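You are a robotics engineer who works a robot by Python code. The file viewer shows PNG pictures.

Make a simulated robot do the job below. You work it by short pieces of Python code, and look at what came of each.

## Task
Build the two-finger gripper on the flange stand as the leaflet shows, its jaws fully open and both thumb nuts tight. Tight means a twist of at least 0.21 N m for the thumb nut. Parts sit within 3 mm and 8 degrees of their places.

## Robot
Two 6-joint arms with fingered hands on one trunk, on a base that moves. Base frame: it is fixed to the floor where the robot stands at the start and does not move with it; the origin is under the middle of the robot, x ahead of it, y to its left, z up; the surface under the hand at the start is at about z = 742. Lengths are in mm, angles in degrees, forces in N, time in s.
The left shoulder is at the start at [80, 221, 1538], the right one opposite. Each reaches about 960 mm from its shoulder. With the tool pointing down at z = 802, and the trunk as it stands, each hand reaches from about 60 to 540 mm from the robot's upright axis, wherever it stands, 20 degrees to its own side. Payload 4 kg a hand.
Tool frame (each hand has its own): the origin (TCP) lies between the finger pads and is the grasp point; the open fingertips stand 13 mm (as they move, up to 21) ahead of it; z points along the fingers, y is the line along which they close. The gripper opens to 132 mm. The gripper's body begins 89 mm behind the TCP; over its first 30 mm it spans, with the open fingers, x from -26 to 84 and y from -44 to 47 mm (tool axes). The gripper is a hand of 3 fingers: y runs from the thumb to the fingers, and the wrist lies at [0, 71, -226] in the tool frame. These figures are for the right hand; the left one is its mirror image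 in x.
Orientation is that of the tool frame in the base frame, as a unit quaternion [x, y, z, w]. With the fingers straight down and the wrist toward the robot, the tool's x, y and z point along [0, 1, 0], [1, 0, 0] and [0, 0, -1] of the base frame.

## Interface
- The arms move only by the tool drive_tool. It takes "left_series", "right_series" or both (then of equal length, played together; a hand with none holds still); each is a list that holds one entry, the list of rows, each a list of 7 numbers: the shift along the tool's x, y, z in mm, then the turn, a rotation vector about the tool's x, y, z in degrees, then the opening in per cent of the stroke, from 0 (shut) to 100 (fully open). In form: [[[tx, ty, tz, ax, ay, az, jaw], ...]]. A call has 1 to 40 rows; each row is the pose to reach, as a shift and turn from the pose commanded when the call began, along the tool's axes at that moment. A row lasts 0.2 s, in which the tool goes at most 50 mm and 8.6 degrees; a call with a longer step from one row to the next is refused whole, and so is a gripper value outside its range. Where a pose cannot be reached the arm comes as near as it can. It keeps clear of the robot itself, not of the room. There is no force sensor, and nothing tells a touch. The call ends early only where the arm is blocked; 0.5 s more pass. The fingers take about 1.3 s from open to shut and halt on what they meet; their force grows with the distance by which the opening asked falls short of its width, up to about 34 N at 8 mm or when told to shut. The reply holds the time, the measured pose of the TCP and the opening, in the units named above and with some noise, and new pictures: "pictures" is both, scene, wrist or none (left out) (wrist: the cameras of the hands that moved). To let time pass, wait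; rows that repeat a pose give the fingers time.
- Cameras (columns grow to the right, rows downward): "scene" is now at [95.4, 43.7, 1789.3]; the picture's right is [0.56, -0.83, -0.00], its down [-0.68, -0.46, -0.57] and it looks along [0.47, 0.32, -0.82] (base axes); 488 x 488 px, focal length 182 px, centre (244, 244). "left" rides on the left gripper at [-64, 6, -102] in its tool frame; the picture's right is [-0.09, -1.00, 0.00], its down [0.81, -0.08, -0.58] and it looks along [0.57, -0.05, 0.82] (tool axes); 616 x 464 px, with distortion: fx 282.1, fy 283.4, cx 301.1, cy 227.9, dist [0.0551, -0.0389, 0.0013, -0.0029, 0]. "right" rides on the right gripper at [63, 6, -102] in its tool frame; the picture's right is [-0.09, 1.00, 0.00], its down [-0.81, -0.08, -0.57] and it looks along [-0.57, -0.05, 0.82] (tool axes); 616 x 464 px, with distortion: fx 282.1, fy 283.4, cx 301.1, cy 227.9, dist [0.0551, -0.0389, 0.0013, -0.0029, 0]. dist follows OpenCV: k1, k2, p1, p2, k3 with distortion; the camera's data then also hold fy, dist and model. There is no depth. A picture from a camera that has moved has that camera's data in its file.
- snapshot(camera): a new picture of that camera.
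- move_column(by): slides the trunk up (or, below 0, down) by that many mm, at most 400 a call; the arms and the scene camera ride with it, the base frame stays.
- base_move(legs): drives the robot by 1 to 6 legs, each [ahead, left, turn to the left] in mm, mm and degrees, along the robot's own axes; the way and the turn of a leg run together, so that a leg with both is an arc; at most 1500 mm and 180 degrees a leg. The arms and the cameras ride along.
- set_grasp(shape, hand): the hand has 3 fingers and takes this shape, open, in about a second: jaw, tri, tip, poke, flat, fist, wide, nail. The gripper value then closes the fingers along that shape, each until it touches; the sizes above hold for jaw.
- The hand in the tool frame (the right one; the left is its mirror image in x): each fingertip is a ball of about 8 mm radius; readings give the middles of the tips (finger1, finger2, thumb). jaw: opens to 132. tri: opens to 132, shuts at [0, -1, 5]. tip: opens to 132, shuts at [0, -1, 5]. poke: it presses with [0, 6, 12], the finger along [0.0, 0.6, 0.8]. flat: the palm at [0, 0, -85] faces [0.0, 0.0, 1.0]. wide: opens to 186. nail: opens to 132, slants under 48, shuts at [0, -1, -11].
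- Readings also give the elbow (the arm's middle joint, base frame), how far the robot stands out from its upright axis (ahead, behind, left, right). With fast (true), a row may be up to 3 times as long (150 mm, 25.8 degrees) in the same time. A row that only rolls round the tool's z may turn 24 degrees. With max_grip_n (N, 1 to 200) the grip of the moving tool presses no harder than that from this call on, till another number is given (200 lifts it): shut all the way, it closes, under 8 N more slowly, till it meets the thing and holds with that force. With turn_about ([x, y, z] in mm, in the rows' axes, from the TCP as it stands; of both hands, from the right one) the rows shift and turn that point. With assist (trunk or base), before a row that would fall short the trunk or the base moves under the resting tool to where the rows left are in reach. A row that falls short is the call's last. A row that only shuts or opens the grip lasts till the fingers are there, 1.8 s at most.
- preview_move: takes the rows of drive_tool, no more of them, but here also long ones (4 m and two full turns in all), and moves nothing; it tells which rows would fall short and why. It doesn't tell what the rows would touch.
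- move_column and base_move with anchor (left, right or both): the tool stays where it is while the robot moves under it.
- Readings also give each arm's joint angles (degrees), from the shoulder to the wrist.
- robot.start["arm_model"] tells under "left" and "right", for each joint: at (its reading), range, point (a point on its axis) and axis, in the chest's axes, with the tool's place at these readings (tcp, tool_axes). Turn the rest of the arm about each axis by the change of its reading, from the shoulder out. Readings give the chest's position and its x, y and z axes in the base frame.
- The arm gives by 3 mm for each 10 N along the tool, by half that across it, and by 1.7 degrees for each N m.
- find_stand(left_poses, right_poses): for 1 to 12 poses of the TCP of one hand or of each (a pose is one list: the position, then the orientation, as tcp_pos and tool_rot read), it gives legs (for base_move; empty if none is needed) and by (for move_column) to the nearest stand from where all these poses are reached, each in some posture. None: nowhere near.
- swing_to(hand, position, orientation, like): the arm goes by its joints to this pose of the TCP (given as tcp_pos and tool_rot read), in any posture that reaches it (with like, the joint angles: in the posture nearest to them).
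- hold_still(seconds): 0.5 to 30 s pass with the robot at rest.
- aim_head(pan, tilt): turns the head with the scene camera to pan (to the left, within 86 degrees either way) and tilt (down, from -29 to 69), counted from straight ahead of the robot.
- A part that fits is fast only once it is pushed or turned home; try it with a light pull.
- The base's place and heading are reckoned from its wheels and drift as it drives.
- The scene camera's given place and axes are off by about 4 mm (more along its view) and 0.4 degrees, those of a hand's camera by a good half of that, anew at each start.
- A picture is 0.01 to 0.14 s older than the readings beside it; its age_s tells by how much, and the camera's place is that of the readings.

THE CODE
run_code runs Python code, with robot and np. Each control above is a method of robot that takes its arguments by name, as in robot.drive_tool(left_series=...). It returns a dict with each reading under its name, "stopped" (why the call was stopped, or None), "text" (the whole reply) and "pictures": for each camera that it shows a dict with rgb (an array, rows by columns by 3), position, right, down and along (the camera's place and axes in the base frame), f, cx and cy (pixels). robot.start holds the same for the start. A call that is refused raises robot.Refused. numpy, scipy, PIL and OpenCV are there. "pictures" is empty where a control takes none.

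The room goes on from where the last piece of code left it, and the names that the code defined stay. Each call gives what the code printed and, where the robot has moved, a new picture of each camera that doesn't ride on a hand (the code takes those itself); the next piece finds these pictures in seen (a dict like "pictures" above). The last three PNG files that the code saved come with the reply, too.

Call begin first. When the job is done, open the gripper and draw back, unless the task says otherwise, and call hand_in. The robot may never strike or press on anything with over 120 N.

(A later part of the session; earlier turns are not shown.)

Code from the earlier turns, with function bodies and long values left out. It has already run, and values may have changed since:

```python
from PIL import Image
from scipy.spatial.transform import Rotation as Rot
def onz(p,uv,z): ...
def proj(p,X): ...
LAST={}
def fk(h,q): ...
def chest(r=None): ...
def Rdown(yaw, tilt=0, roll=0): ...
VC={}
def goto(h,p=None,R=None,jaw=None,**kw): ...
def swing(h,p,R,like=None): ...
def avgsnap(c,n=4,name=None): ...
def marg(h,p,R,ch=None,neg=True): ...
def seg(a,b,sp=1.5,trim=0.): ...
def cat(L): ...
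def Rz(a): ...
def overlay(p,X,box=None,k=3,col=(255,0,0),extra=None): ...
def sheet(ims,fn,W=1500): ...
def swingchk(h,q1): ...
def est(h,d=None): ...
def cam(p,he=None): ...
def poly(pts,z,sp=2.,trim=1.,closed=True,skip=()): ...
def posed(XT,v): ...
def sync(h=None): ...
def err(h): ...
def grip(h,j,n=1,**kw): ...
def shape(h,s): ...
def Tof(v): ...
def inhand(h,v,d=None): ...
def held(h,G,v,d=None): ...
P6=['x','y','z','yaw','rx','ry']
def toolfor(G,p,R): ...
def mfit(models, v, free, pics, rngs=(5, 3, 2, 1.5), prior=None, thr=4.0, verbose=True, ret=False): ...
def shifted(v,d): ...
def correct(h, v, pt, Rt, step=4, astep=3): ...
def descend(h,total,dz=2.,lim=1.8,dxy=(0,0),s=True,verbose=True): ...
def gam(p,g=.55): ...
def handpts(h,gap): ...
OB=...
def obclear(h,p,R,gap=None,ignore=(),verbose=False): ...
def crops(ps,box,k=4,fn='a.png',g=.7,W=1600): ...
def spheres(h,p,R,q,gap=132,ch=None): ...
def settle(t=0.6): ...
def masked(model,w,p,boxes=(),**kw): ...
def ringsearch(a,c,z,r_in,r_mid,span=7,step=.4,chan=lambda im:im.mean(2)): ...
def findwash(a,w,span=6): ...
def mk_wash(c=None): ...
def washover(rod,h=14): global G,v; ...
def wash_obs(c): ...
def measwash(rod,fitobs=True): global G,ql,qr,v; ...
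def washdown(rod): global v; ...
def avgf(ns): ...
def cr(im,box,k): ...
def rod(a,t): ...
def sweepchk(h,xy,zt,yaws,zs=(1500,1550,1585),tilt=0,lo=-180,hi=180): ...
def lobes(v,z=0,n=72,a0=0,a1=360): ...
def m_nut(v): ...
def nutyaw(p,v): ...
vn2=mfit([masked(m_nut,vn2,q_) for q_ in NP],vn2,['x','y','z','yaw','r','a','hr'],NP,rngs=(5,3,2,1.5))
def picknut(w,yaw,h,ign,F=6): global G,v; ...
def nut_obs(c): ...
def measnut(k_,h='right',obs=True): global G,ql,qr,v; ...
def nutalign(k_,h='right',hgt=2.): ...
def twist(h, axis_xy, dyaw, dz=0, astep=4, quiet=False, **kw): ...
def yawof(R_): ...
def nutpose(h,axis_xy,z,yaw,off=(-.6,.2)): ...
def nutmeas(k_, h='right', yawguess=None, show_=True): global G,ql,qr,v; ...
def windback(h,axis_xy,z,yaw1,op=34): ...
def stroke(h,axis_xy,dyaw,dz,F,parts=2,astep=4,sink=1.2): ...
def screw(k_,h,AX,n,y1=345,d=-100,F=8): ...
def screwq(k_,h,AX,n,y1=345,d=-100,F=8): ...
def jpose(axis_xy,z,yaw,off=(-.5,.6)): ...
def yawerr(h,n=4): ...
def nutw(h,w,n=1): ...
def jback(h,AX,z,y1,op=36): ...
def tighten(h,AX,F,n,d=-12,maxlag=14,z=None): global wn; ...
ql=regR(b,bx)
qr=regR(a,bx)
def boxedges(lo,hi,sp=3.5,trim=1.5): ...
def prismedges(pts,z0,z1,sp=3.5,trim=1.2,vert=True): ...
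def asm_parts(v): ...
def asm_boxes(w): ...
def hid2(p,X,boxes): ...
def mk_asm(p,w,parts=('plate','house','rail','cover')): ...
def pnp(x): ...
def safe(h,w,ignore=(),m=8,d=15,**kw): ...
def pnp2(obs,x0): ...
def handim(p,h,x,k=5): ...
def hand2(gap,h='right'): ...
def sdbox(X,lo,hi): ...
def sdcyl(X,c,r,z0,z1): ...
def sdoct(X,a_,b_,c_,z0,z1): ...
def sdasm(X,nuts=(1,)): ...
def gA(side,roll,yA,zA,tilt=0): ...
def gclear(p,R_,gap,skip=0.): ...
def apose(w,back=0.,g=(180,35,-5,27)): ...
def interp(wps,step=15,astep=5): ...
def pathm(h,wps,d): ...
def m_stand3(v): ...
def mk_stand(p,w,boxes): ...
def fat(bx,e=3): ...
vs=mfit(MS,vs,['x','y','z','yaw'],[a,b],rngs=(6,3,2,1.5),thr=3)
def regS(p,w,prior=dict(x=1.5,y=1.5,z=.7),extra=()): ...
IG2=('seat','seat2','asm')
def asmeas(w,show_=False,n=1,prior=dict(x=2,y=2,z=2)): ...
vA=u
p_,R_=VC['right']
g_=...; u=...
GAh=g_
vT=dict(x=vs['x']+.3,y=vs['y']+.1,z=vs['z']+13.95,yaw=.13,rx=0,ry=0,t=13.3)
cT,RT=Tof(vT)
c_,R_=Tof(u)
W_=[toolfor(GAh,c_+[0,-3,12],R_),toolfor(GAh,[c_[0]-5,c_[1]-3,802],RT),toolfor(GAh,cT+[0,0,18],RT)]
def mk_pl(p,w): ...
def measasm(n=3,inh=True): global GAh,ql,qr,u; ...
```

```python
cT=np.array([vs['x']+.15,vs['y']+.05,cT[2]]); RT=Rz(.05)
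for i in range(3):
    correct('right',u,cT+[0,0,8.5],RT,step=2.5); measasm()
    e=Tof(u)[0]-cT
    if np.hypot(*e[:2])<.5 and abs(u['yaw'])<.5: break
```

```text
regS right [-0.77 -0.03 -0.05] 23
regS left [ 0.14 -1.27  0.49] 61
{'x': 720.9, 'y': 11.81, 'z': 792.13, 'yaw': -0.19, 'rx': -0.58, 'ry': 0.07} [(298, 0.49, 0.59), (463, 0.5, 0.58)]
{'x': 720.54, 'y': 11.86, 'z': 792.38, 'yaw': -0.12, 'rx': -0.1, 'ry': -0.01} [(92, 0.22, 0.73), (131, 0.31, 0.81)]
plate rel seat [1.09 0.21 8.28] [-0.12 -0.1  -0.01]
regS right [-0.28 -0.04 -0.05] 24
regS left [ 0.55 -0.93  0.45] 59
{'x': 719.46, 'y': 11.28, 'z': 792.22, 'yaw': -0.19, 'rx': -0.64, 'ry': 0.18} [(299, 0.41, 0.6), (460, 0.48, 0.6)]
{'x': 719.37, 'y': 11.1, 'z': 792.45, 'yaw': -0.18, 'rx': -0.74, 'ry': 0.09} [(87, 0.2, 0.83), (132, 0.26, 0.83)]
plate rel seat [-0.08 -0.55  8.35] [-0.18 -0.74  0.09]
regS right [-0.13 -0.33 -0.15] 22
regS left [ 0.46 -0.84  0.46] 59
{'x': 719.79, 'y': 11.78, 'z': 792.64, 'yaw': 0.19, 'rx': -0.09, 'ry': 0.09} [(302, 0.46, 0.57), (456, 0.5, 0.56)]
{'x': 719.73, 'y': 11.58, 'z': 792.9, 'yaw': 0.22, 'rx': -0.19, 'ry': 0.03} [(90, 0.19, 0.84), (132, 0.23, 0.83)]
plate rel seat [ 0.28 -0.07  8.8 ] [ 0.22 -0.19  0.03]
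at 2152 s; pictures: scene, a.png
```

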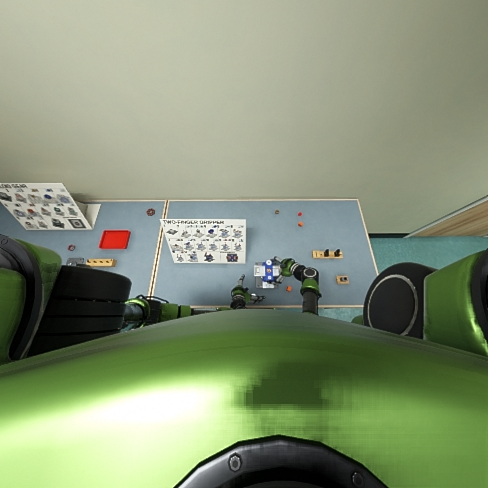

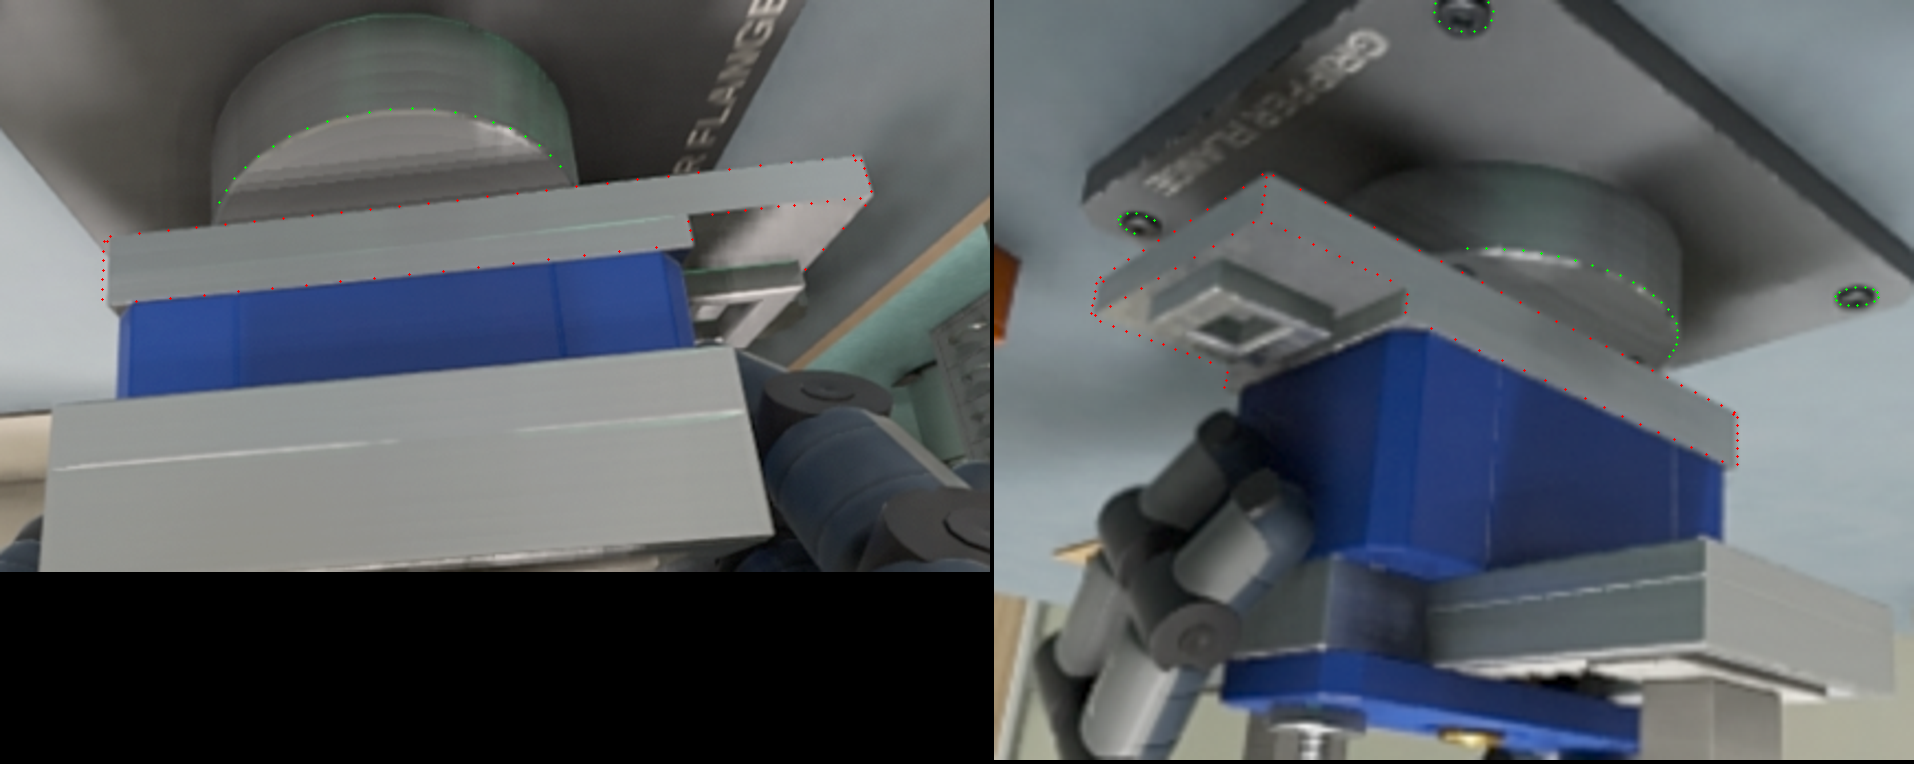

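```python
ok=descend('right',10,2,1.6); print(ok); measasm()
```

```text
down 2.0 z 822.62 err [ 0.68 -0.97  0.56] [-0.09 -0.13 -0.01] 93.7
down 4.0 z 819.96 err [-0.34 -0.62 -0.09] [-0.09 -0.11 -0.02] 93.8
down 6.0 z 817.76 err [-0.63 -0.93 -0.3 ] [-0.03 -0.07 -0.08] 93.8
down 8.0 z 816.51 err [ 0.19 -0.54  0.46] [-0.03 -0.16 -0.03] 93.8
down 10.0 z 815.98 err [ 0.63 -1.01  1.93] [-0.01 -0.21 -0.08] 93.4
False
regS right [-1.13 -0.63 -0.56] 23
regS left [ 0.01  1.61 -0.52] 44
{'x': 719.53, 'y': 11.48, 'z': 783.67, 'yaw': 0.16, 'rx': -0.31, 'ry': -0.08} [(304, 0.4, 0.6), (457, 0.4, 0.71)]
{'x': 719.01, 'y': 11.35, 'z': 783.76, 'yaw': 0.06, 'rx': -0.46, 'ry': -0.15} [(94, 0.29, 0.8), (127, 0.38, 0.76)]
plate rel seat [-0.44 -0.3  -0.34] [ 0.06 -0.46 -0.15]
at 2158 s; pictures: scene, a.png
```

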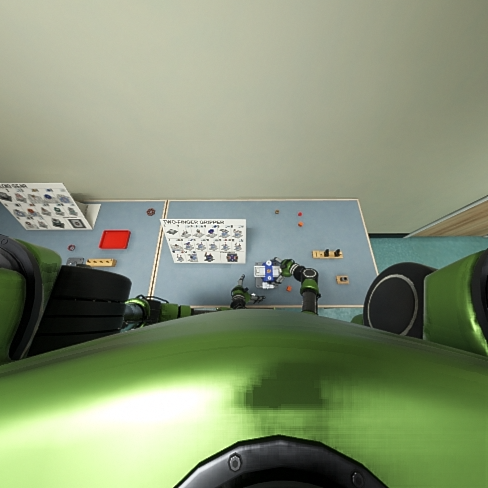

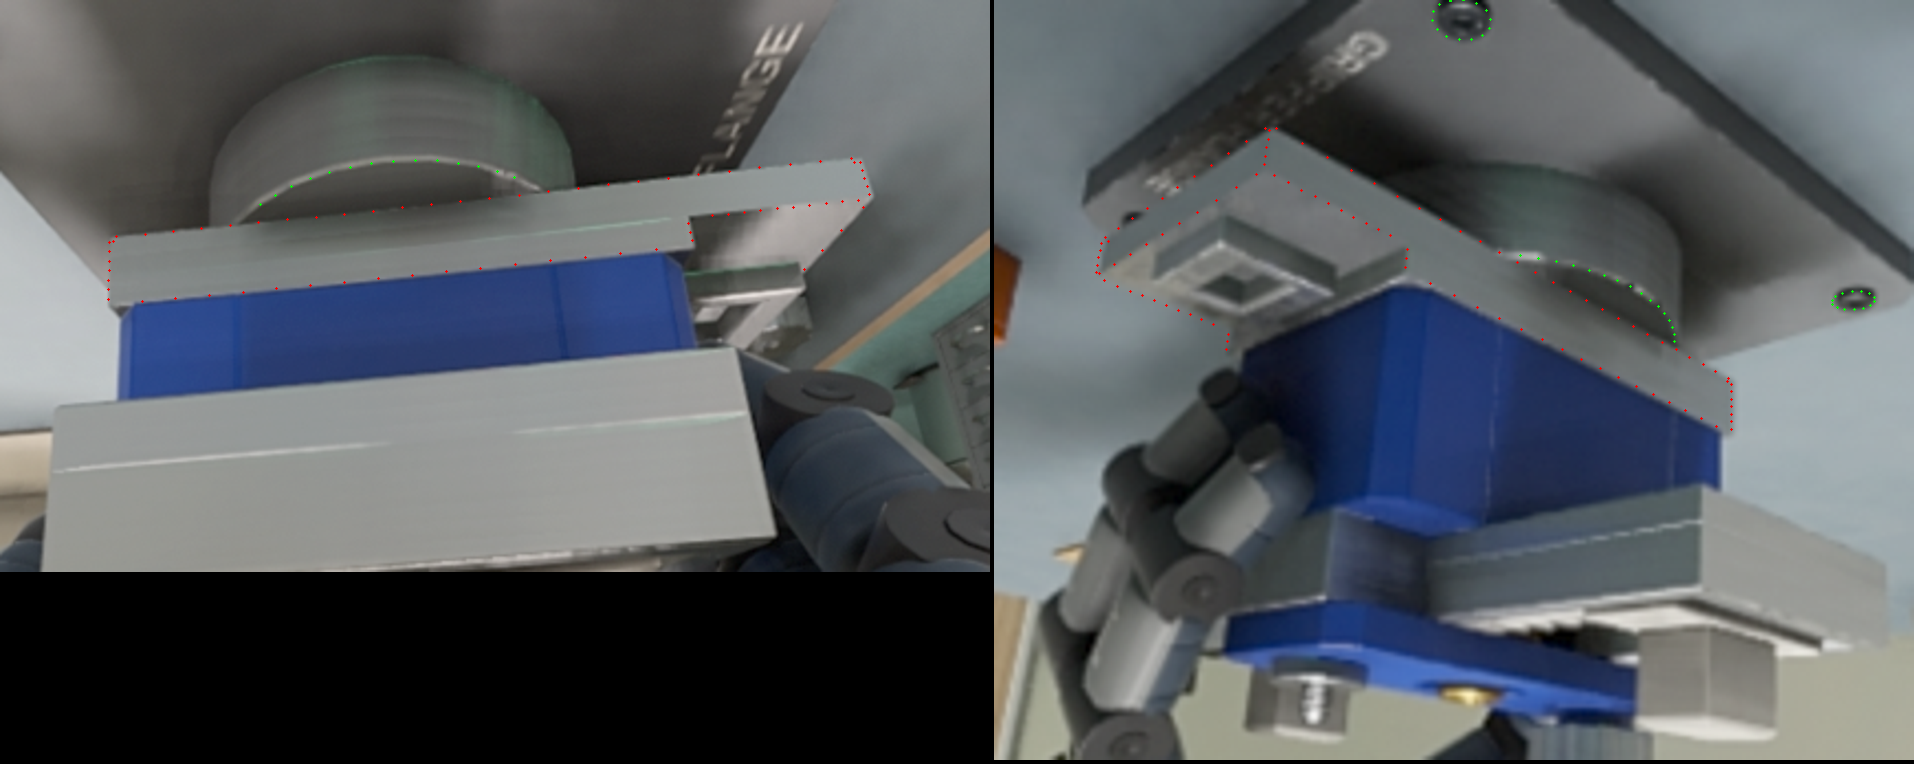

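```python
def plz():
    a=cam(avgsnap('left',2)); a['position']=a['position']+SHL; w=mfit([mk_pl(a,u)],u,['z','rx','ry'],[a],rngs=(4,3,2,1.5),thr=3,verbose=False); return np.round([w['z']-cT[2],w['rx'],w['ry']],2)
SHL=np.array([.45,-.9,.45])
print(plz())
descend('right',4.5,1.5,6.5,s=False); print(plz())
p_,R_=VC['right']; z0=p_[2]
for dz in (3,6,7.5,9,10.5):
    goto('right',np.r_[p_[:2],z0+dz],R_,s=False,step=1.5,quiet=True); settle(.5); z_=plz(); print(dz,est('right')[0][2].round(2),err('right')[0],z_)
    if z_[0]>1.0: break
```

```text
[ 0.75  4.   -0.07]
down 1.5 z 815.53 err [ 0.4  -1.    2.97] [-0.01 -0.21 -0.16] 93.3
down 3.0 z 815.32 err [-0.34 -0.43  4.27] [ 0.09 -0.19 -0.07] 93.5
down 4.5 z 815.33 err [ 0.52 -0.9   5.77] [ 0.1  -0.27 -0.17] 93.1
[ 0.8   3.79 -0.06]
3 814.64 [ 0.42 -1.23  2.09] [0.02 3.48 0.64]
6 815.77 [ 0.72 -1.46  0.21] [0.61 2.18 0.52]
7.5 816.44 [-0.08 -0.32 -0.62] [1.07 1.34 0.67]
at 2165 s; pictures: scene
```

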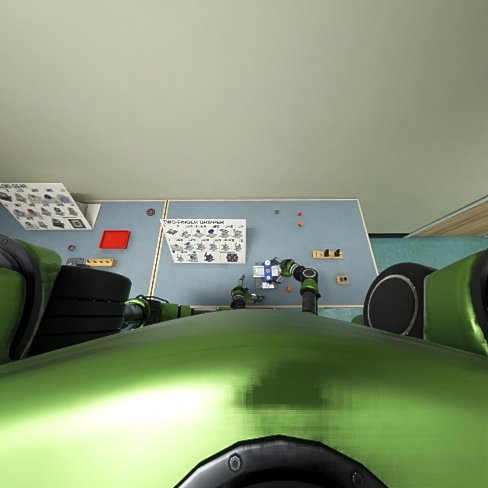

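```python
goto('right',np.r_[p_[:2],z0+10],R_,s=False,step=1.5,quiet=True); settle(.5); print(est('right')[0],err('right')[0]); b1=cam(avgsnap('left',3)); a1=cam(avgsnap('right',2))
goto('right',np.r_[p_[:2],z0+1],R_,s=False,step=1.5,quiet=True); settle(.5); print(est('right')[0],err('right')[0]); b2=cam(avgsnap('left',3)); a2=cam(avgsnap('right',2))
sheet(crops([b1,b2],(200,130,400,240),k=4,fn=None)+crops([a1,a2],(160,20,560,150),k=2,fn=None),'b.png',1700)
measasm()
```

```text
[721.13   1.91 820.  ] [ 0.29 -0.22  0.44]
[722.13  -0.52 814.15] [ 1.29 -2.65  3.59]
regS right [-1.26 -0.44 -0.73] 27
regS left [-0.    1.62 -0.43] 44
{'x': 720.39, 'y': 10.35, 'z': 783.18, 'yaw': -0.06, 'rx': -0.88, 'ry': 0.59} [(100, 0.51, 0.56), (453, 0.4, 0.64)]
{'x': 719.87, 'y': 11.84, 'z': 784.35, 'yaw': 0.62, 'rx': -1.03, 'ry': -0.17} [(91, 0.26, 0.66), (137, 0.33, 0.79)]
plate rel seat [0.42 0.19 0.25] [ 0.62 -1.03 -0.17]
at 2168 s; pictures: scene, b.png, a.png
```

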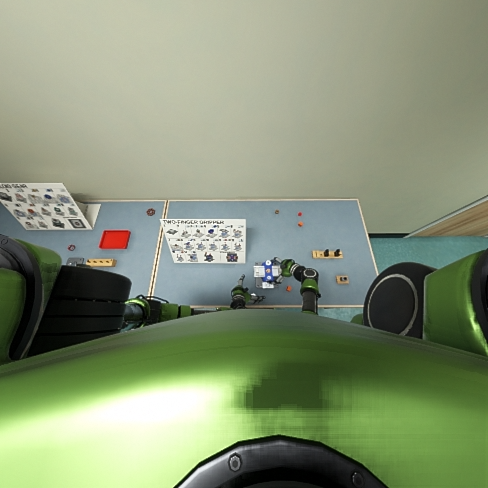

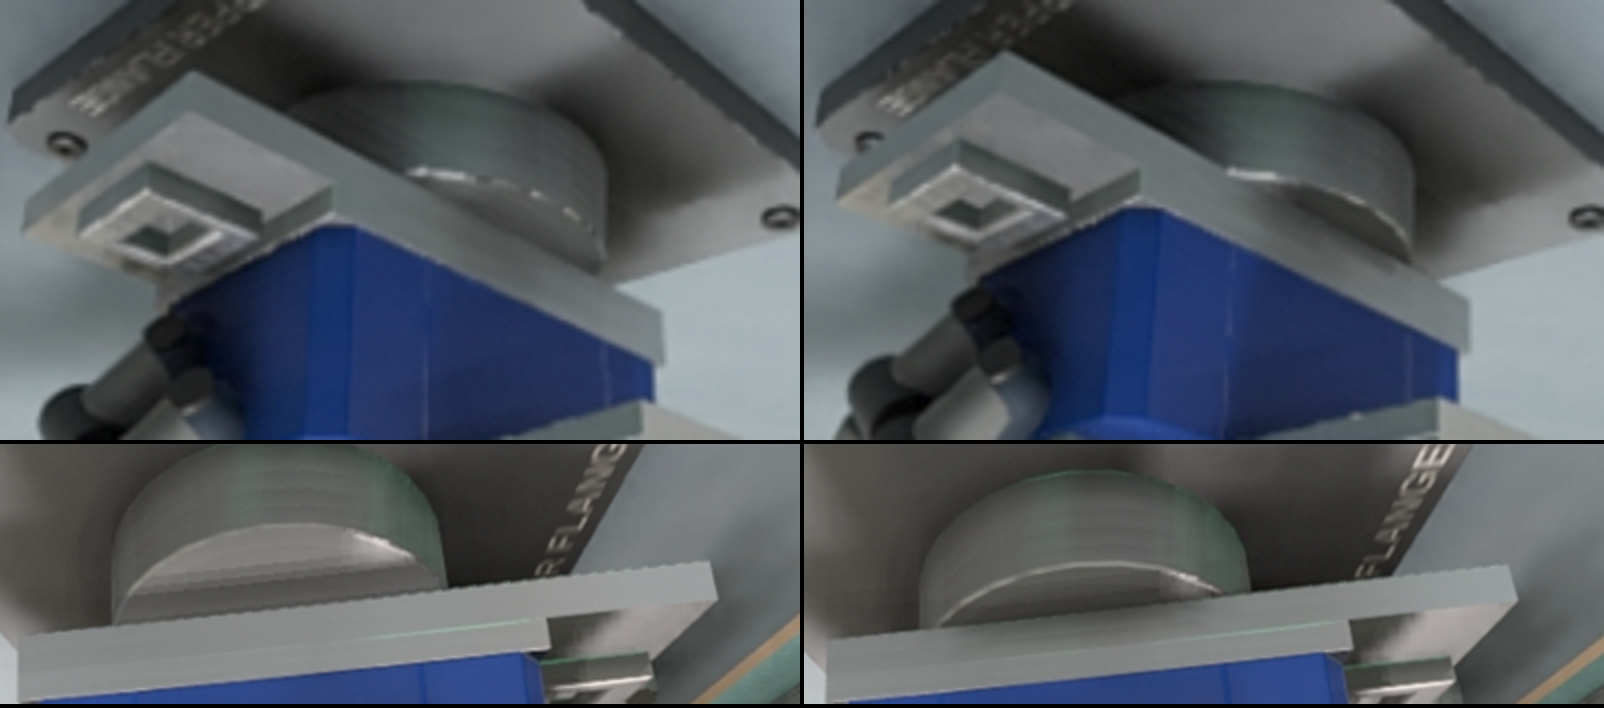

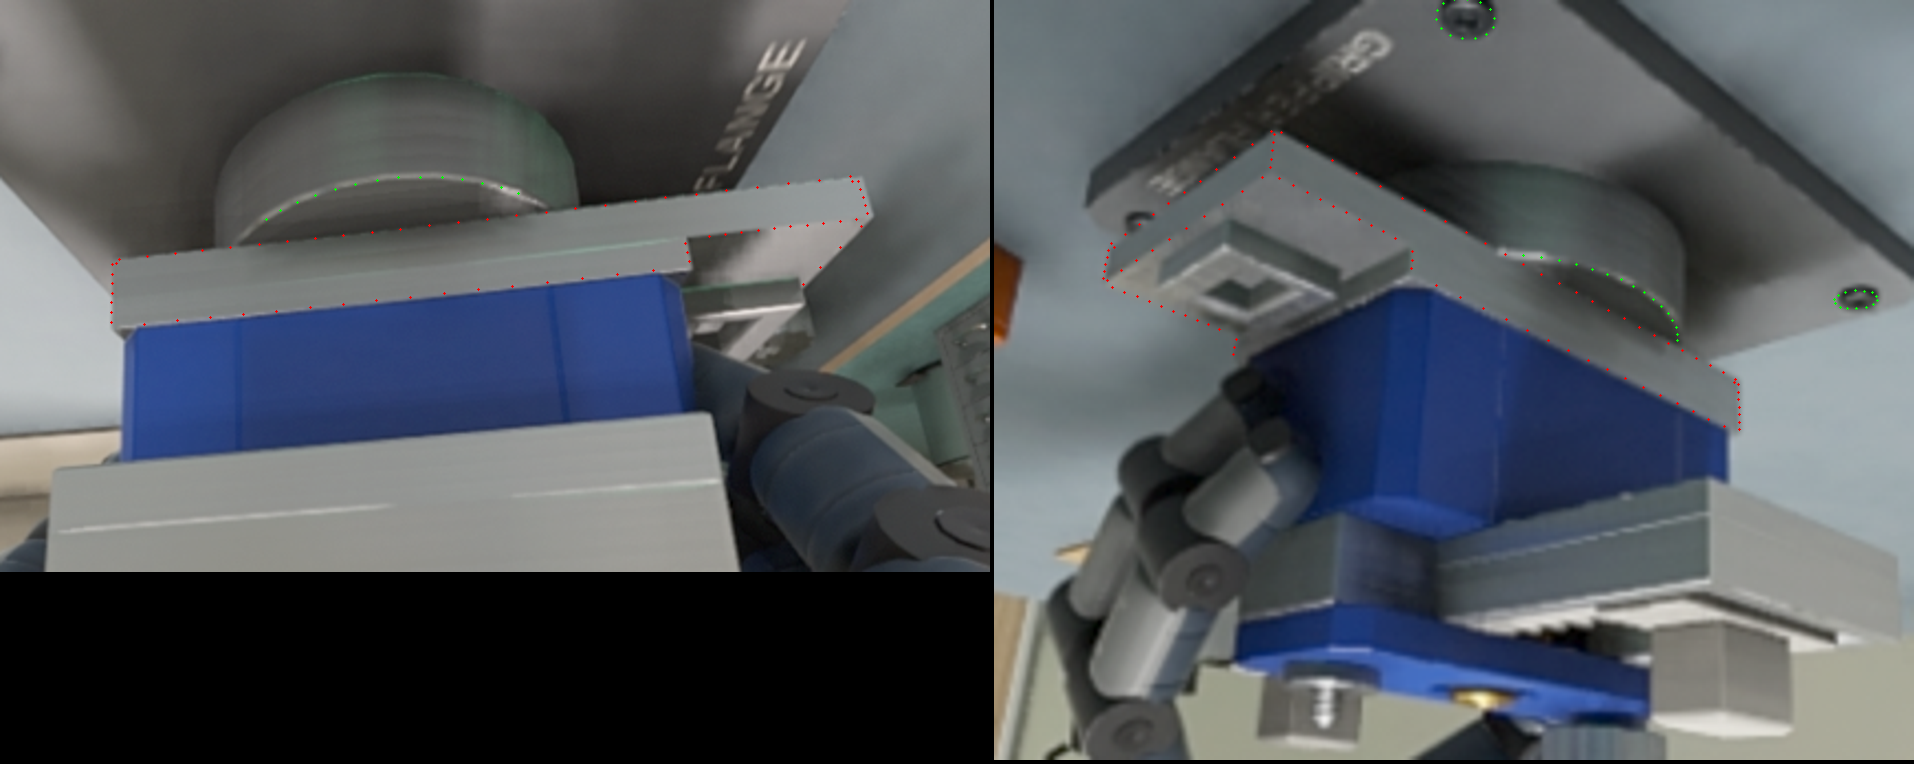

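```python
p_,R_=VC['right']; goto('right',p_+[.5,-1.3,2.2],R_,s=False,step=1.5,quiet=True); settle(.5); print(err('right'))
print(grip('right',0,max_grip_n=8)[0]); print(grip('right',112/1.32)); settle(.6); print(grip('right',100)); settle(.5); print(err('right'))
def measseat(n=3):
    global u,qr,ql,uA
    w=dict(vT); qr=regS(cam(avgsnap('right',n)),w,prior=dict(x=1.5,y=.8,z=.7)); ql=regS(cam(avgsnap('left',n)),w,prior=dict(x=.8,y=.8,z=.4))
    M=[mk_asm(q,w) for q in (qr,ql)]; uA=mfit(M,w,P6,[qr,ql],rngs=(4,3,2,1.5),thr=3)
    M2=[mk_pl(q,uA) for q in (qr,ql)]; u=mfit(M2,uA,P6,[qr,ql],rngs=(3,2,1.5),thr=3,prior=dict(rx=1,ry=1))
    print('plate rel seat',Tof(u)[0]-cT,np.round([u[k] for k in ('yaw','rx','ry')],2))
    sheet([overlay(gam(q,.7),posed(m_(uA),uA)[0],k=k_,box=bx_,extra=posed(q['refm'](vs),vs)[0]) for q,m_,k_,bx_ in zip((qr,ql),M,(2.2,4),((120,0,570,380),(180,110,410,330)))],'a.png',1950)
measseat(); print(inhand('right',uA))
```

```text
(array([ 0.43, -1.43,  1.48]), array([ 0.14, -0.19, -0.16]))
87.6
(112.2, array([[ 12.3,  64.7,   5.4],
       [-12.4,  63.7,   5.1],
       [ -0.1, -65.6,   4. ]]))
(131.6, array([[ 12.5,  73.8,   5.1],
       [-12.2,  73.7,   5.6],
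       [ -0.3, -75.5,   4.1]]))
(array([ 0.66, -0.97,  0.39]), array([ 0.08, -0.03, -0.05]))
regS right [-0.69 -0.37 -0.44] 28
regS left [ 0.07  1.14 -0.28] 42
{'x': 720.12, 'y': 11.24, 'z': 783.92, 'yaw': 0.69, 'rx': -0.25, 'ry': -0.08} [(293, 0.31, 0.65), (502, 0.35, 0.7)]
{'x': 719.8, 'y': 11.36, 'z': 784.0, 'yaw': 0.62, 'rx': 0.23, 'ry': -0.14} [(99, 0.29, 0.67), (135, 0.27, 0.84)]
plate rel seat [ 0.35 -0.29 -0.1 ] [ 0.62  0.23 -0.14]
(array([10.71,  1.64, 29.49]), array([[-0.01, -0.75, -0.66],
       [-1.  ,  0.  ,  0.01],
       [-0.  ,  0.66, -0.75]]))
at 2173 s; pictures: scene, a.png
```

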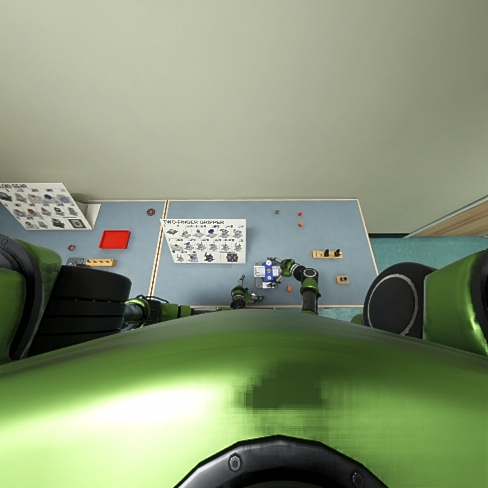

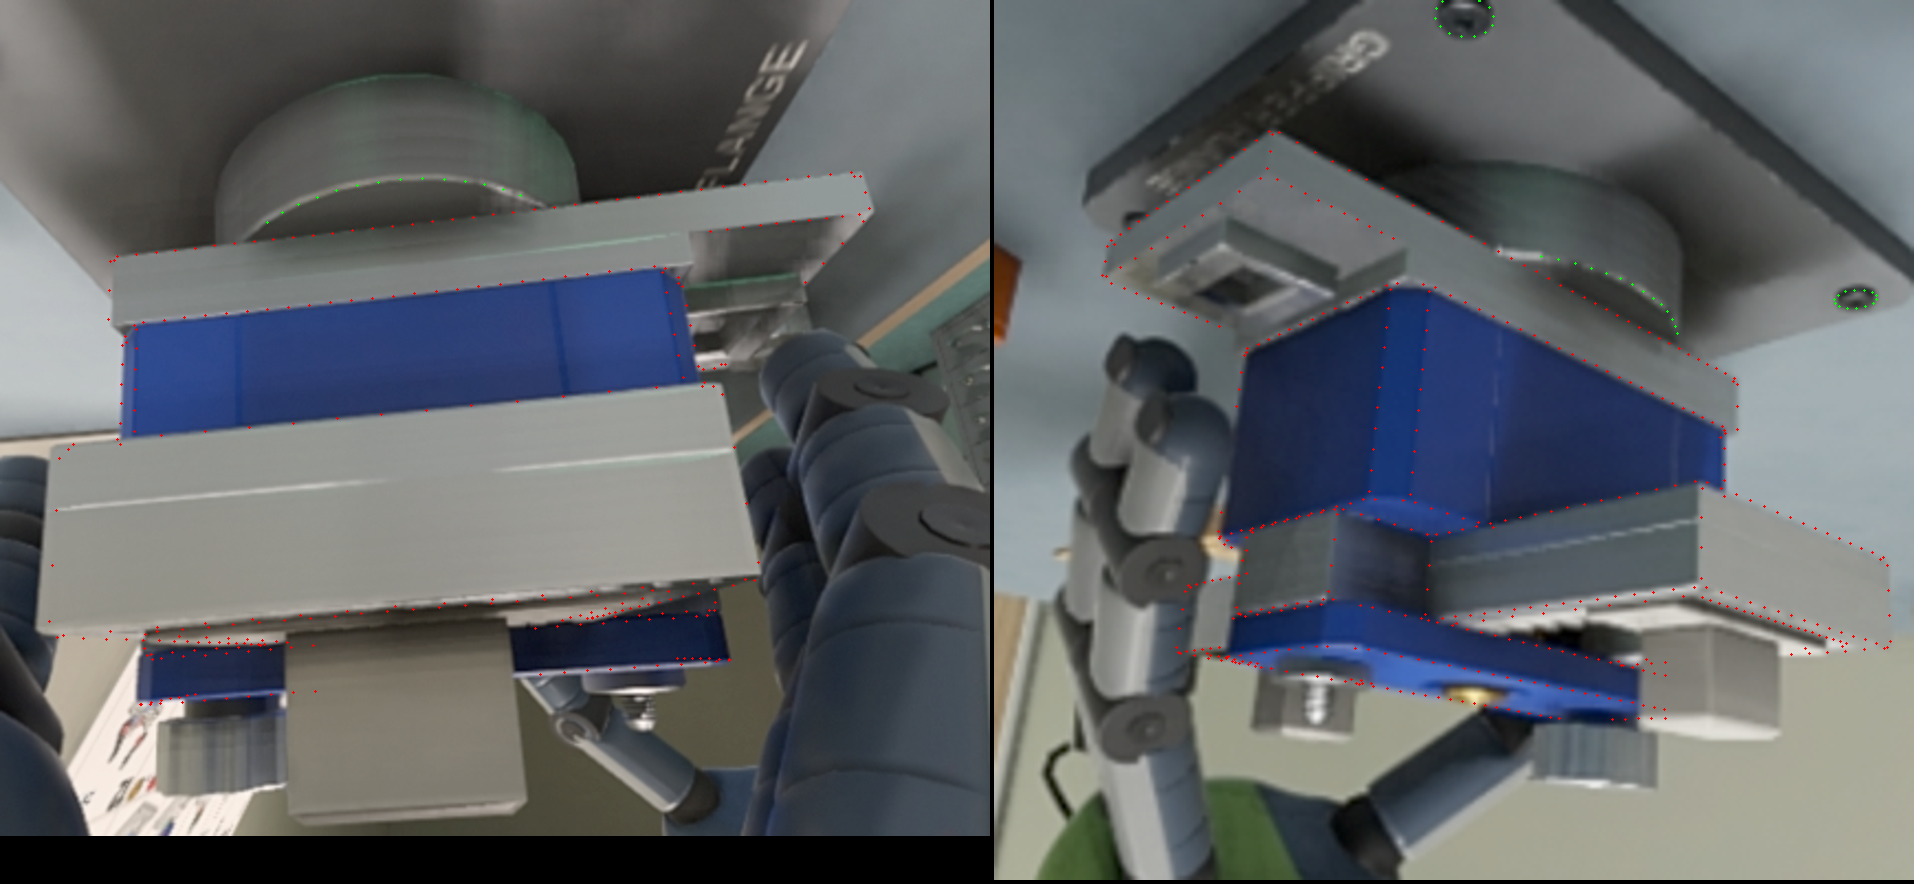

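```python
sync('right'); p_,R_=VC['right']; cA,RA=Tof(uA)
print([gclear(RA.T@(p_-R_[:,2]*d-cA),RA.T@R_,132) for d in (0,10,20,30,45,60)])
for d in (8,18,30,50,90):
    goto('right',p_-R_[:,2]*d,R_,s=False,step=4 if d<40 else 10,quiet=True); settle(.5); e,_=err('right'); print(d,e,LAST['right_fingertips'])
    assert np.linalg.norm(e)<3
measseat()
```

```text
[(np.float64(3.7), 'cover'), (np.float64(6.2), 'cover'), (np.float64(9.2), 'cover'), (np.float64(12.0), 'cover'), (np.float64(17.3), 'cover'), (np.float64(24.3), 'cover')]
8 [-0.91  0.6   0.41] [[12.5, 73.8, 5.1], [-12.2, 73.7, 5.6], [-0.3, -75.5, 4.1]]
18 [-1.75  0.52 -0.08] [[12.5, 73.8, 5.1], [-12.2, 73.7, 5.6], [-0.3, -75.5, 4.1]]
30 [-0.53  0.94 -0.13] [[12.5, 73.8, 5.1], [-12.2, 73.7, 5.6], [-0.3, -75.5, 4.1]]
50 [-0.87  0.93 -0.27] [[12.5, 73.8, 5.1], [-12.2, 73.7, 5.6], [-0.3, -75.5, 4.1]]
90 [-1.54  1.06  0.04] [[12.5, 73.8, 5.1], [-12.2, 73.7, 5.6], [-0.3, -75.5, 4.1]]
regS right [ 0.03 -0.62 -0.66] 28
regS left [-0.12 -0.21  0.01] 42
{'x': 720.33, 'y': 11.94, 'z': 783.47, 'yaw': 0.85, 'rx': 0.14, 'ry': -0.04} [(432, 0.47, 0.61), (510, 0.37, 0.7)]
{'x': 719.95, 'y': 11.88, 'z': 783.71, 'yaw': 0.7, 'rx': 0.3, 'ry': -0.22} [(110, 0.28, 0.81), (133, 0.22, 0.86)]
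plate rel seat [ 0.5   0.23 -0.39] [ 0.7   0.3  -0.22]
at 2181 s; pictures: scene, a.png
```

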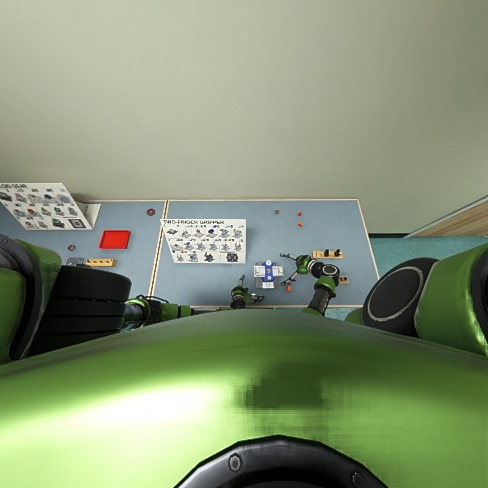

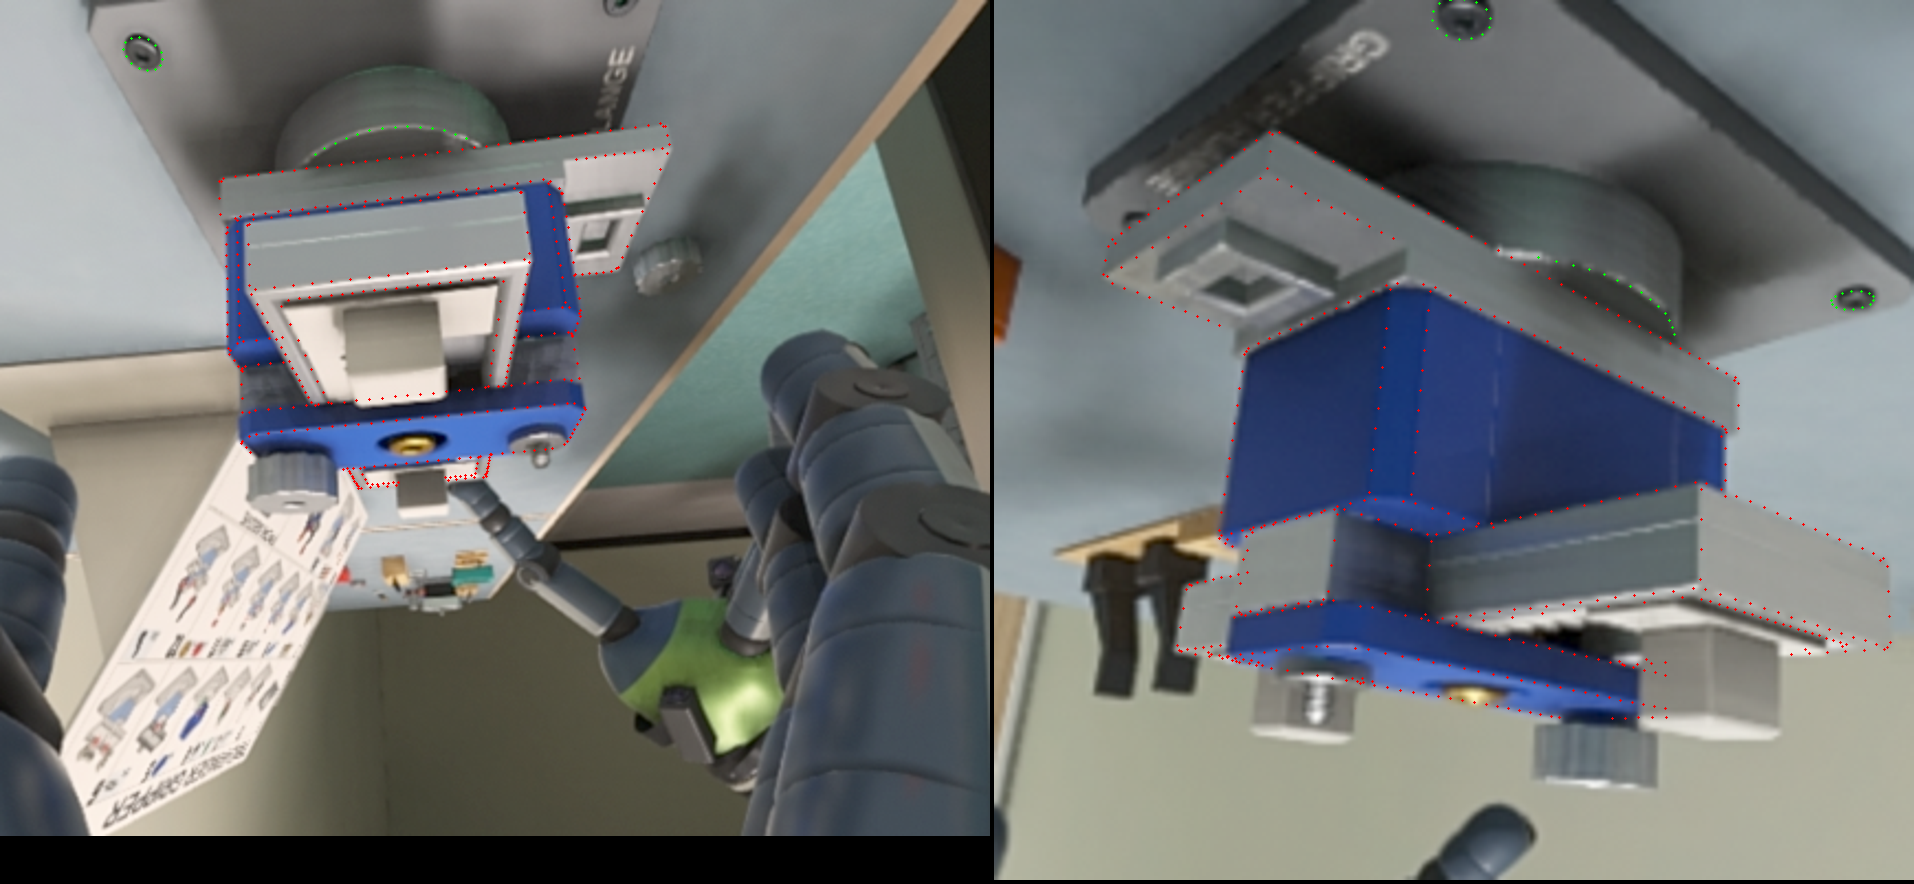

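```python
OB.pop('asm'); OB.pop('seat'); OB.pop('seat2')
cA=np.array([720.2,11.7,784.0]); uA=dict(uA,x=cA[0],y=cA[1],z=cA[2],yaw=.75,rx=0,ry=0); RA=Tof(uA)[1]
def setOB():
    x,y=uA['x'],uA['y']
    OB.update(plate=(x-81,x+51,y-30,y+30,784),housing=(x-51,x+51,y-30,y+30,824.6),rail=(x-29,x+29,y-77,y+77,840.5),cover=(x-51,x+51,y-21,y+21,848.4),pegR=(x-11,x+11,y-69,y-54,856.5),pegL=(x-11,x+11,y+54,y+69,856.5),
      rod1=(x-52,x-24,y-14,y+14,869),rod2=(x+24,x+52,y-14,y+14,865))
setOB(); ROD={'far':(cA+RA@[38,0,0])[:2],'near':(cA+RA@[-38,0,0])[:2]}; print(ROD)
for k_ in ROD: sweepchk('left',ROD[k_],850,range(0,136,15),zs=(1500,1555),lo=0)
def hold_pose(roll=25,yA=-60,zA=48,back=0):
    p,Rt=gA(180,roll,yA,zA); return cA+RA@(p-Rt[:,2]*back),RA@Rt
for roll in (20,25,30):
    ph,Rh=hold_pose(roll); mg,qh=marg('right',ph,Rh); Y,ry_=spheres('right',ph,Rh,qh,55); Y2,r2=handpts('right',55); Y2=Y2@Rh.T+ph
    print('roll',roll,round(mg),qh.round())
    for k_ in ROD:
        o_=[]
        for yaw in range(0,136,15):
            p_,R_=np.r_[ROD[k_],849.5],Rdown(yaw,1); X,r_=handpts('left',36); X=X+np.c_[0*r_,0*r_,-15*np.clip((X[:,2]+90)/70,0,1)]; X=X@R_.T+p_; mg2,q2=marg('left',p_,R_)
            X3,r3=spheres('left',p_,R_,q2,36); d1=(np.linalg.norm(X[:,None]-Y2[None],axis=2)-r_[:,None]-r2[None]).min(); d2=(np.linalg.norm(X3[6:,None]-Y[None,6:],axis=2)-r3[6:,None]-ry_[None,6:]).min()
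            o_.append('%d:%d/%d'%(yaw,d1,d2))
        print('  ',k_,' '.join(o_))
```

```text
{'far': array([758.2,  12.2]), 'near': array([682.2,  11.2])}
left [758.  12.] 1500 0:3/-111/49 15:9/-105/61 30:17/-97/73 45:25/-89/85 60:35/-79/97 75:44/-70/111 90:45/-61/126 105:27/-53/144 120:5/-48/166 135:-9/48/10
left [758.  12.] 1555 0:13/-101/43 15:18/-96/55 30:25/-89/67 45:33/-81/79 60:42/-72/91 75:52/-62/104 90:51/-53/120 105:32/-44/139 120:7/-39/164 135:-7/39/12
left [682.  11.] 1500 0:4/-110/57 15:12/-102/69 30:20/-94/81 45:29/-85/92 60:39/-75/105 75:49/-65/119 90:35/-56/136 105:14/-50/157 120:-15/48/1 135:0/50/25
left [682.  11.] 1555 0:13/-101/51 15:20/-94/63 30:28/-86/74 45:37/-77/86 60:47/-67/98 75:54/-57/113 90:41/-48/130 105:18/-41/153 120:-11/-52/0 135:2/41/29
roll 20 23 [ 12. -28.   0.  97.  40. -37. 149.]
   far 0:-7/-19 15:9/-1 30:23/16 45:22/17 60:22/17 75:19/17 90:11/17 105:10/17 120:17/16 135:27/16
   near 0:-20/-29 15:-23/-36 30:-8/-29 45:7/-14 60:7/4 75:0/16 90:0/17 105:8/17 120:8/17 135:10/17
roll 25 31 [ 18. -27.   0.  95.  49. -43. 141.]
   far 0:1/-12 15:16/4 30:33/23 45:31/27 60:29/27 75:24/27 90:17/27 105:16/27 120:22/26 135:31/26
   near 0:-9/-21 15:-13/-26 30:0/-18 45:16/-4 60:12/14 75:5/27 90:5/27 105:13/27 120:17/27 135:20/27
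roll 30 36 [ 24. -26.   0.  92.  54. -49. 136.]
   far 0:10/-4 15:24/11 30:41/30 45:36/37 60:29/37 75:25/37 90:22/37 105:21/37 120:27/36 135:35/36
   near 0:-5/-12 15:-7/-15 30:6/-8 45:21/6 60:16/24 75:9/37 90:10/37 105:13/37 120:17/37 135:24/37
at 2181 s; pictures: none, as the robot has not moved
```

```python
sync('right'); p_,R_=VC['right']; safe('right',[(p_-R_[:,2]*85+[0,-15,-25],R_)],step=15)
sweepchk('left',[599,90],740,range(30,121,15),zs=(1460,1500,1555),lo=0)
sync('left'); p_,R_=VC['left']; safe('left',[(p_+[-15,40,40],R_),(np.array([630,200,960.]),R_)],step=20)
pg,Rg=np.array([620,170,950.]),Rdown(70,1); mg,q_=marg('left',pg,Rg); print(mg,q_,swingchk('left',q_))
```

```text
margin 32.7 leaflet 187 obst 49 j6 70 q [ 49. -19.   0.  98.  55. -82. 136.]
armdist 108
right p [ 723.06 -130.52  918.61] err [ 1.   -0.93 -1.03] [ 0.05 -0.06  0.12] gap 131.6 q [ 50 -19   0  98  55 -83 136]
left [599  90] 1460 30:31/-83/75 45:41/-73/86 60:47/-62/98 75:45/-51/113 90:37/-40/134 105:8/-34/163 120:-2/-67/5
left [599  90] 1500 30:37/-77/71 45:46/-68/81 60:50/-57/93 75:48/-46/108 90:42/-35/129 105:10/-27/161 120:-1/28/21
left [599  90] 1555 30:45/-69/63 45:53/-60/73 60:52/-50/84 75:49/-39/97 90:45/-27/117 105:17/-18/154 120:5/18/29
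margin 10.6 leaflet 118 obst 58 j6 79 q [-94. -45.   0. 120. -51. -87. -23.]
armdist 139
left p [631.47 200.26 960.25] err [1.47 0.26 0.25] [-0.07  0.07 -0.05] gap 131.7 q [-94 -44   0 120 -51 -88 -23]
26.956483260273217 [-35.44 -30.46   0.   120.04  40.14 -79.69 101.53] (np.float64(161.43559995761711), np.float64(876.7889084972468))
at 2186 s; pictures: scene
```

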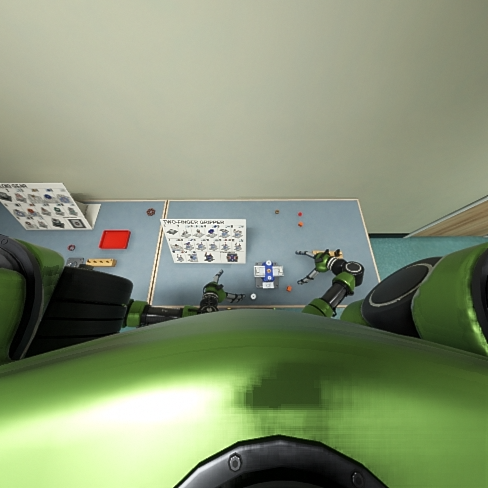

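```python
def swob(h,q1,ignore=()):
    q0=np.array(LAST[h+'_joint angles']); cp,cR=chest(); o=(999,''); oth='left' if h=='right' else 'right'; Y,ry_=spheres(oth,*est(oth),np.array(LAST[oth+'_joint angles'])); dm=999
    for t in np.linspace(0,1,25):
        q=q0+(q1-q0)*t; a_,b_,_=fk(h,q); p=cp+cR@a_; R_=cR@b_; o=min(o,obclear(h,p,R_,ignore=ignore)); X,r=spheres(h,p,R_,q); dm=min(dm,(np.linalg.norm(X[:,None]-Y[None],axis=2)-r[:,None]-ry_[None]).min())
    return o,dm
def sw2(h,p,R_,mind=60):
    mg,q=marg(h,p,R_); assert mg>1,mg; cl,zm=swingchk(h,q); o,dm=swob(h,q); print('swing',round(cl),round(zm),o,round(dm)); assert cl>40 and o[0]>mind and dm>40
    swing(h,p,R_,like=q)
sw2('left',np.array([620,190,975.]),Rdown(70,1))
shape('left','nail'); print(grip('left',40/1.32,max_grip_n=6))
R=Rdown(60,1); N1=np.array([599.5,90.5])
safe('left',[(np.r_[N1+[0,30],880],R),(np.r_[N1+[10,0],790],R)],step=15); settle(.6)
a=cam(avgsnap('left',3))
vn1=dict(vn2,x=N1[0],y=N1[1],z=753.2); x,y=ringsearch(a,N1,753.2,2.4,6,span=7,step=.5); vn1.update(x=x,y=y); vn1['yaw']=nutyaw(a,vn1)
vn1=mfit([masked(m_nut,vn1,a)],vn1,['x','y','yaw'],[a],rngs=(4,3,2,1.5)); print(obclear('left',np.r_[N1,740],R,verbose=True))
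sheet([overlay(gam(a,.8),posed(m_nut(vn1),vn1)[0],k=8),Image.fromarray(gam(a,.8)['rgb'])],'a.png',1600)
```

```text
swing 169 890 (np.float64(147.22719594501524), 'pegL') 151
left p [620.12 189.07 975.4 ] err [ 0.12 -0.93  0.4 ] [-0.14 -0.   -0.08] gap 131.7 q [-31 -33   0 126  40 -85 100]
(39.6, array([[-12. ,  27.9, -10.8],
       [ 12.3,  28.2, -10.8],
       [ -0.1, -28.7, -11.1]]))
margin 24.2 leaflet 143 obst 24 j6 59 q [-52. -14.   0.  81.  46. -59.  90.]
armdist 144
left p [610.94  92.04 789.43] err [ 1.44  1.54 -0.57] [ 0.5   0.14 -0.03] gap 39.7 q [-52 -14   0  81  45 -59  91]
{'x': 593.92, 'y': 84.66, 'yaw': 1.17} [(26, 0.66, 0.46)]
{'table': -16.9, 'nut1': -0.4, 'housing': 18.6, 'rail': 12.5, 'cover': 11.8, 'pegL': 20.2, 'rod1': 13.9}
(np.float64(-16.871636198185), 'table')
at 2196 s; pictures: scene, a.png
```

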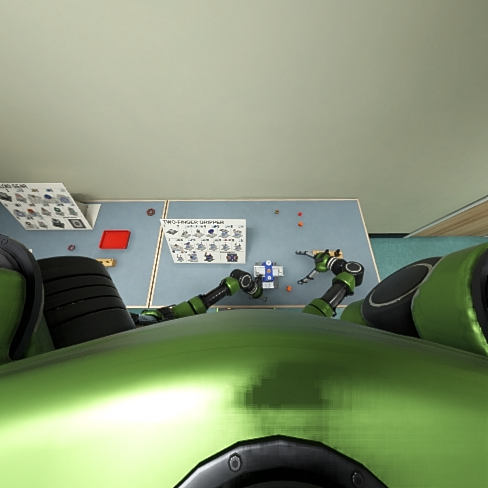

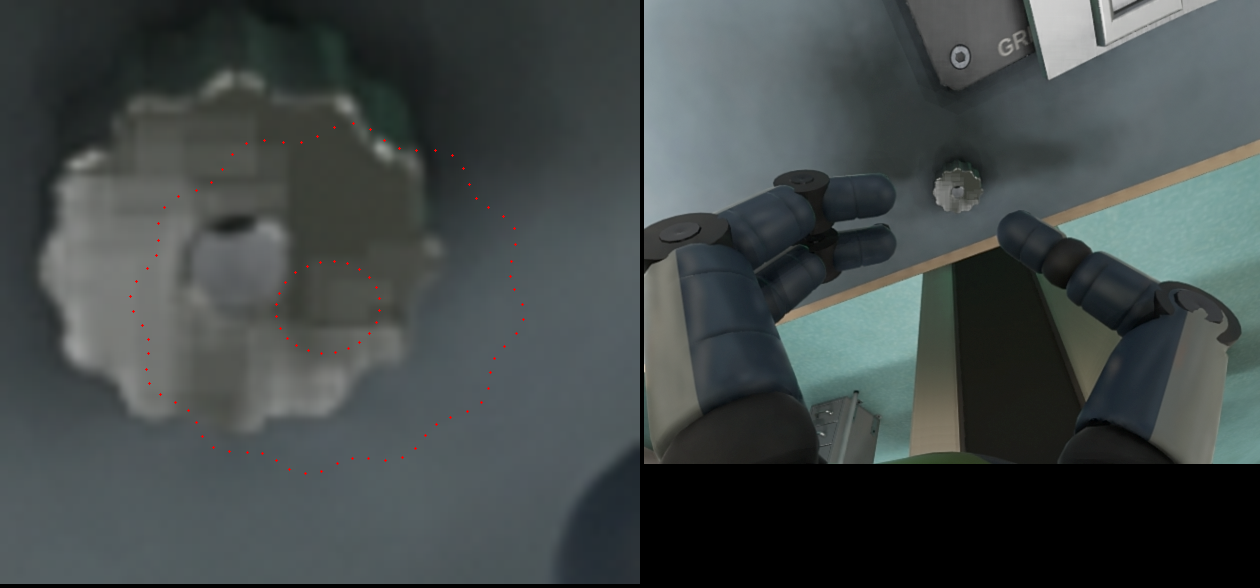

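```python
uv0=proj(a,Tof(vn1)[0]).ravel()+np.array([238-328,265-307])/8; P_=np.ravel(onz(a,uv0,753.2)); print(P_)
vn1.update(x=P_[0],y=P_[1]); vn1['yaw']=nutyaw(a,vn1)
def m_nutl(v): return lobes(v,n=96)
vn1=mfit([masked(m_nutl,vn1,a)],vn1,['x','y','yaw'],[a],rngs=(3,2,1.5),thr=2.5)
N1=Tof(vn1)[0][:2]
for yaw in (10,20,30,45,90,100): print(yaw,obclear('left',np.r_[N1,738],Rdown(yaw,1),ignore=('table','nut1')),marg('left',np.r_[N1,738],Rdown(yaw,1))[0])
overlay(gam(a,.8),posed(m_nut(vn1),vn1)[0],k=8).save('a.png')
```

```text
[599.59  89.05 753.2 ]
{'x': 599.92, 'y': 88.89, 'yaw': 6.46} [(93, 0.19, 0.86)]
10 (np.float64(1.7753728846858507), 'stand') 35.258090645296804
20 (np.float64(8.874359573266197), 'stand') 39.83422694426899
30 (np.float64(3.198608080053873), 'rod1') 45.059577887961424
45 (np.float64(-4.249174800926479), 'rod1') 54.01854132572379
90 (np.float64(8.421236850152983), 'rail') 46.13651230738955
100 (np.float64(16.41738464380679), 'rail') 36.124326223917365
at 2196 s; pictures: a.png
```

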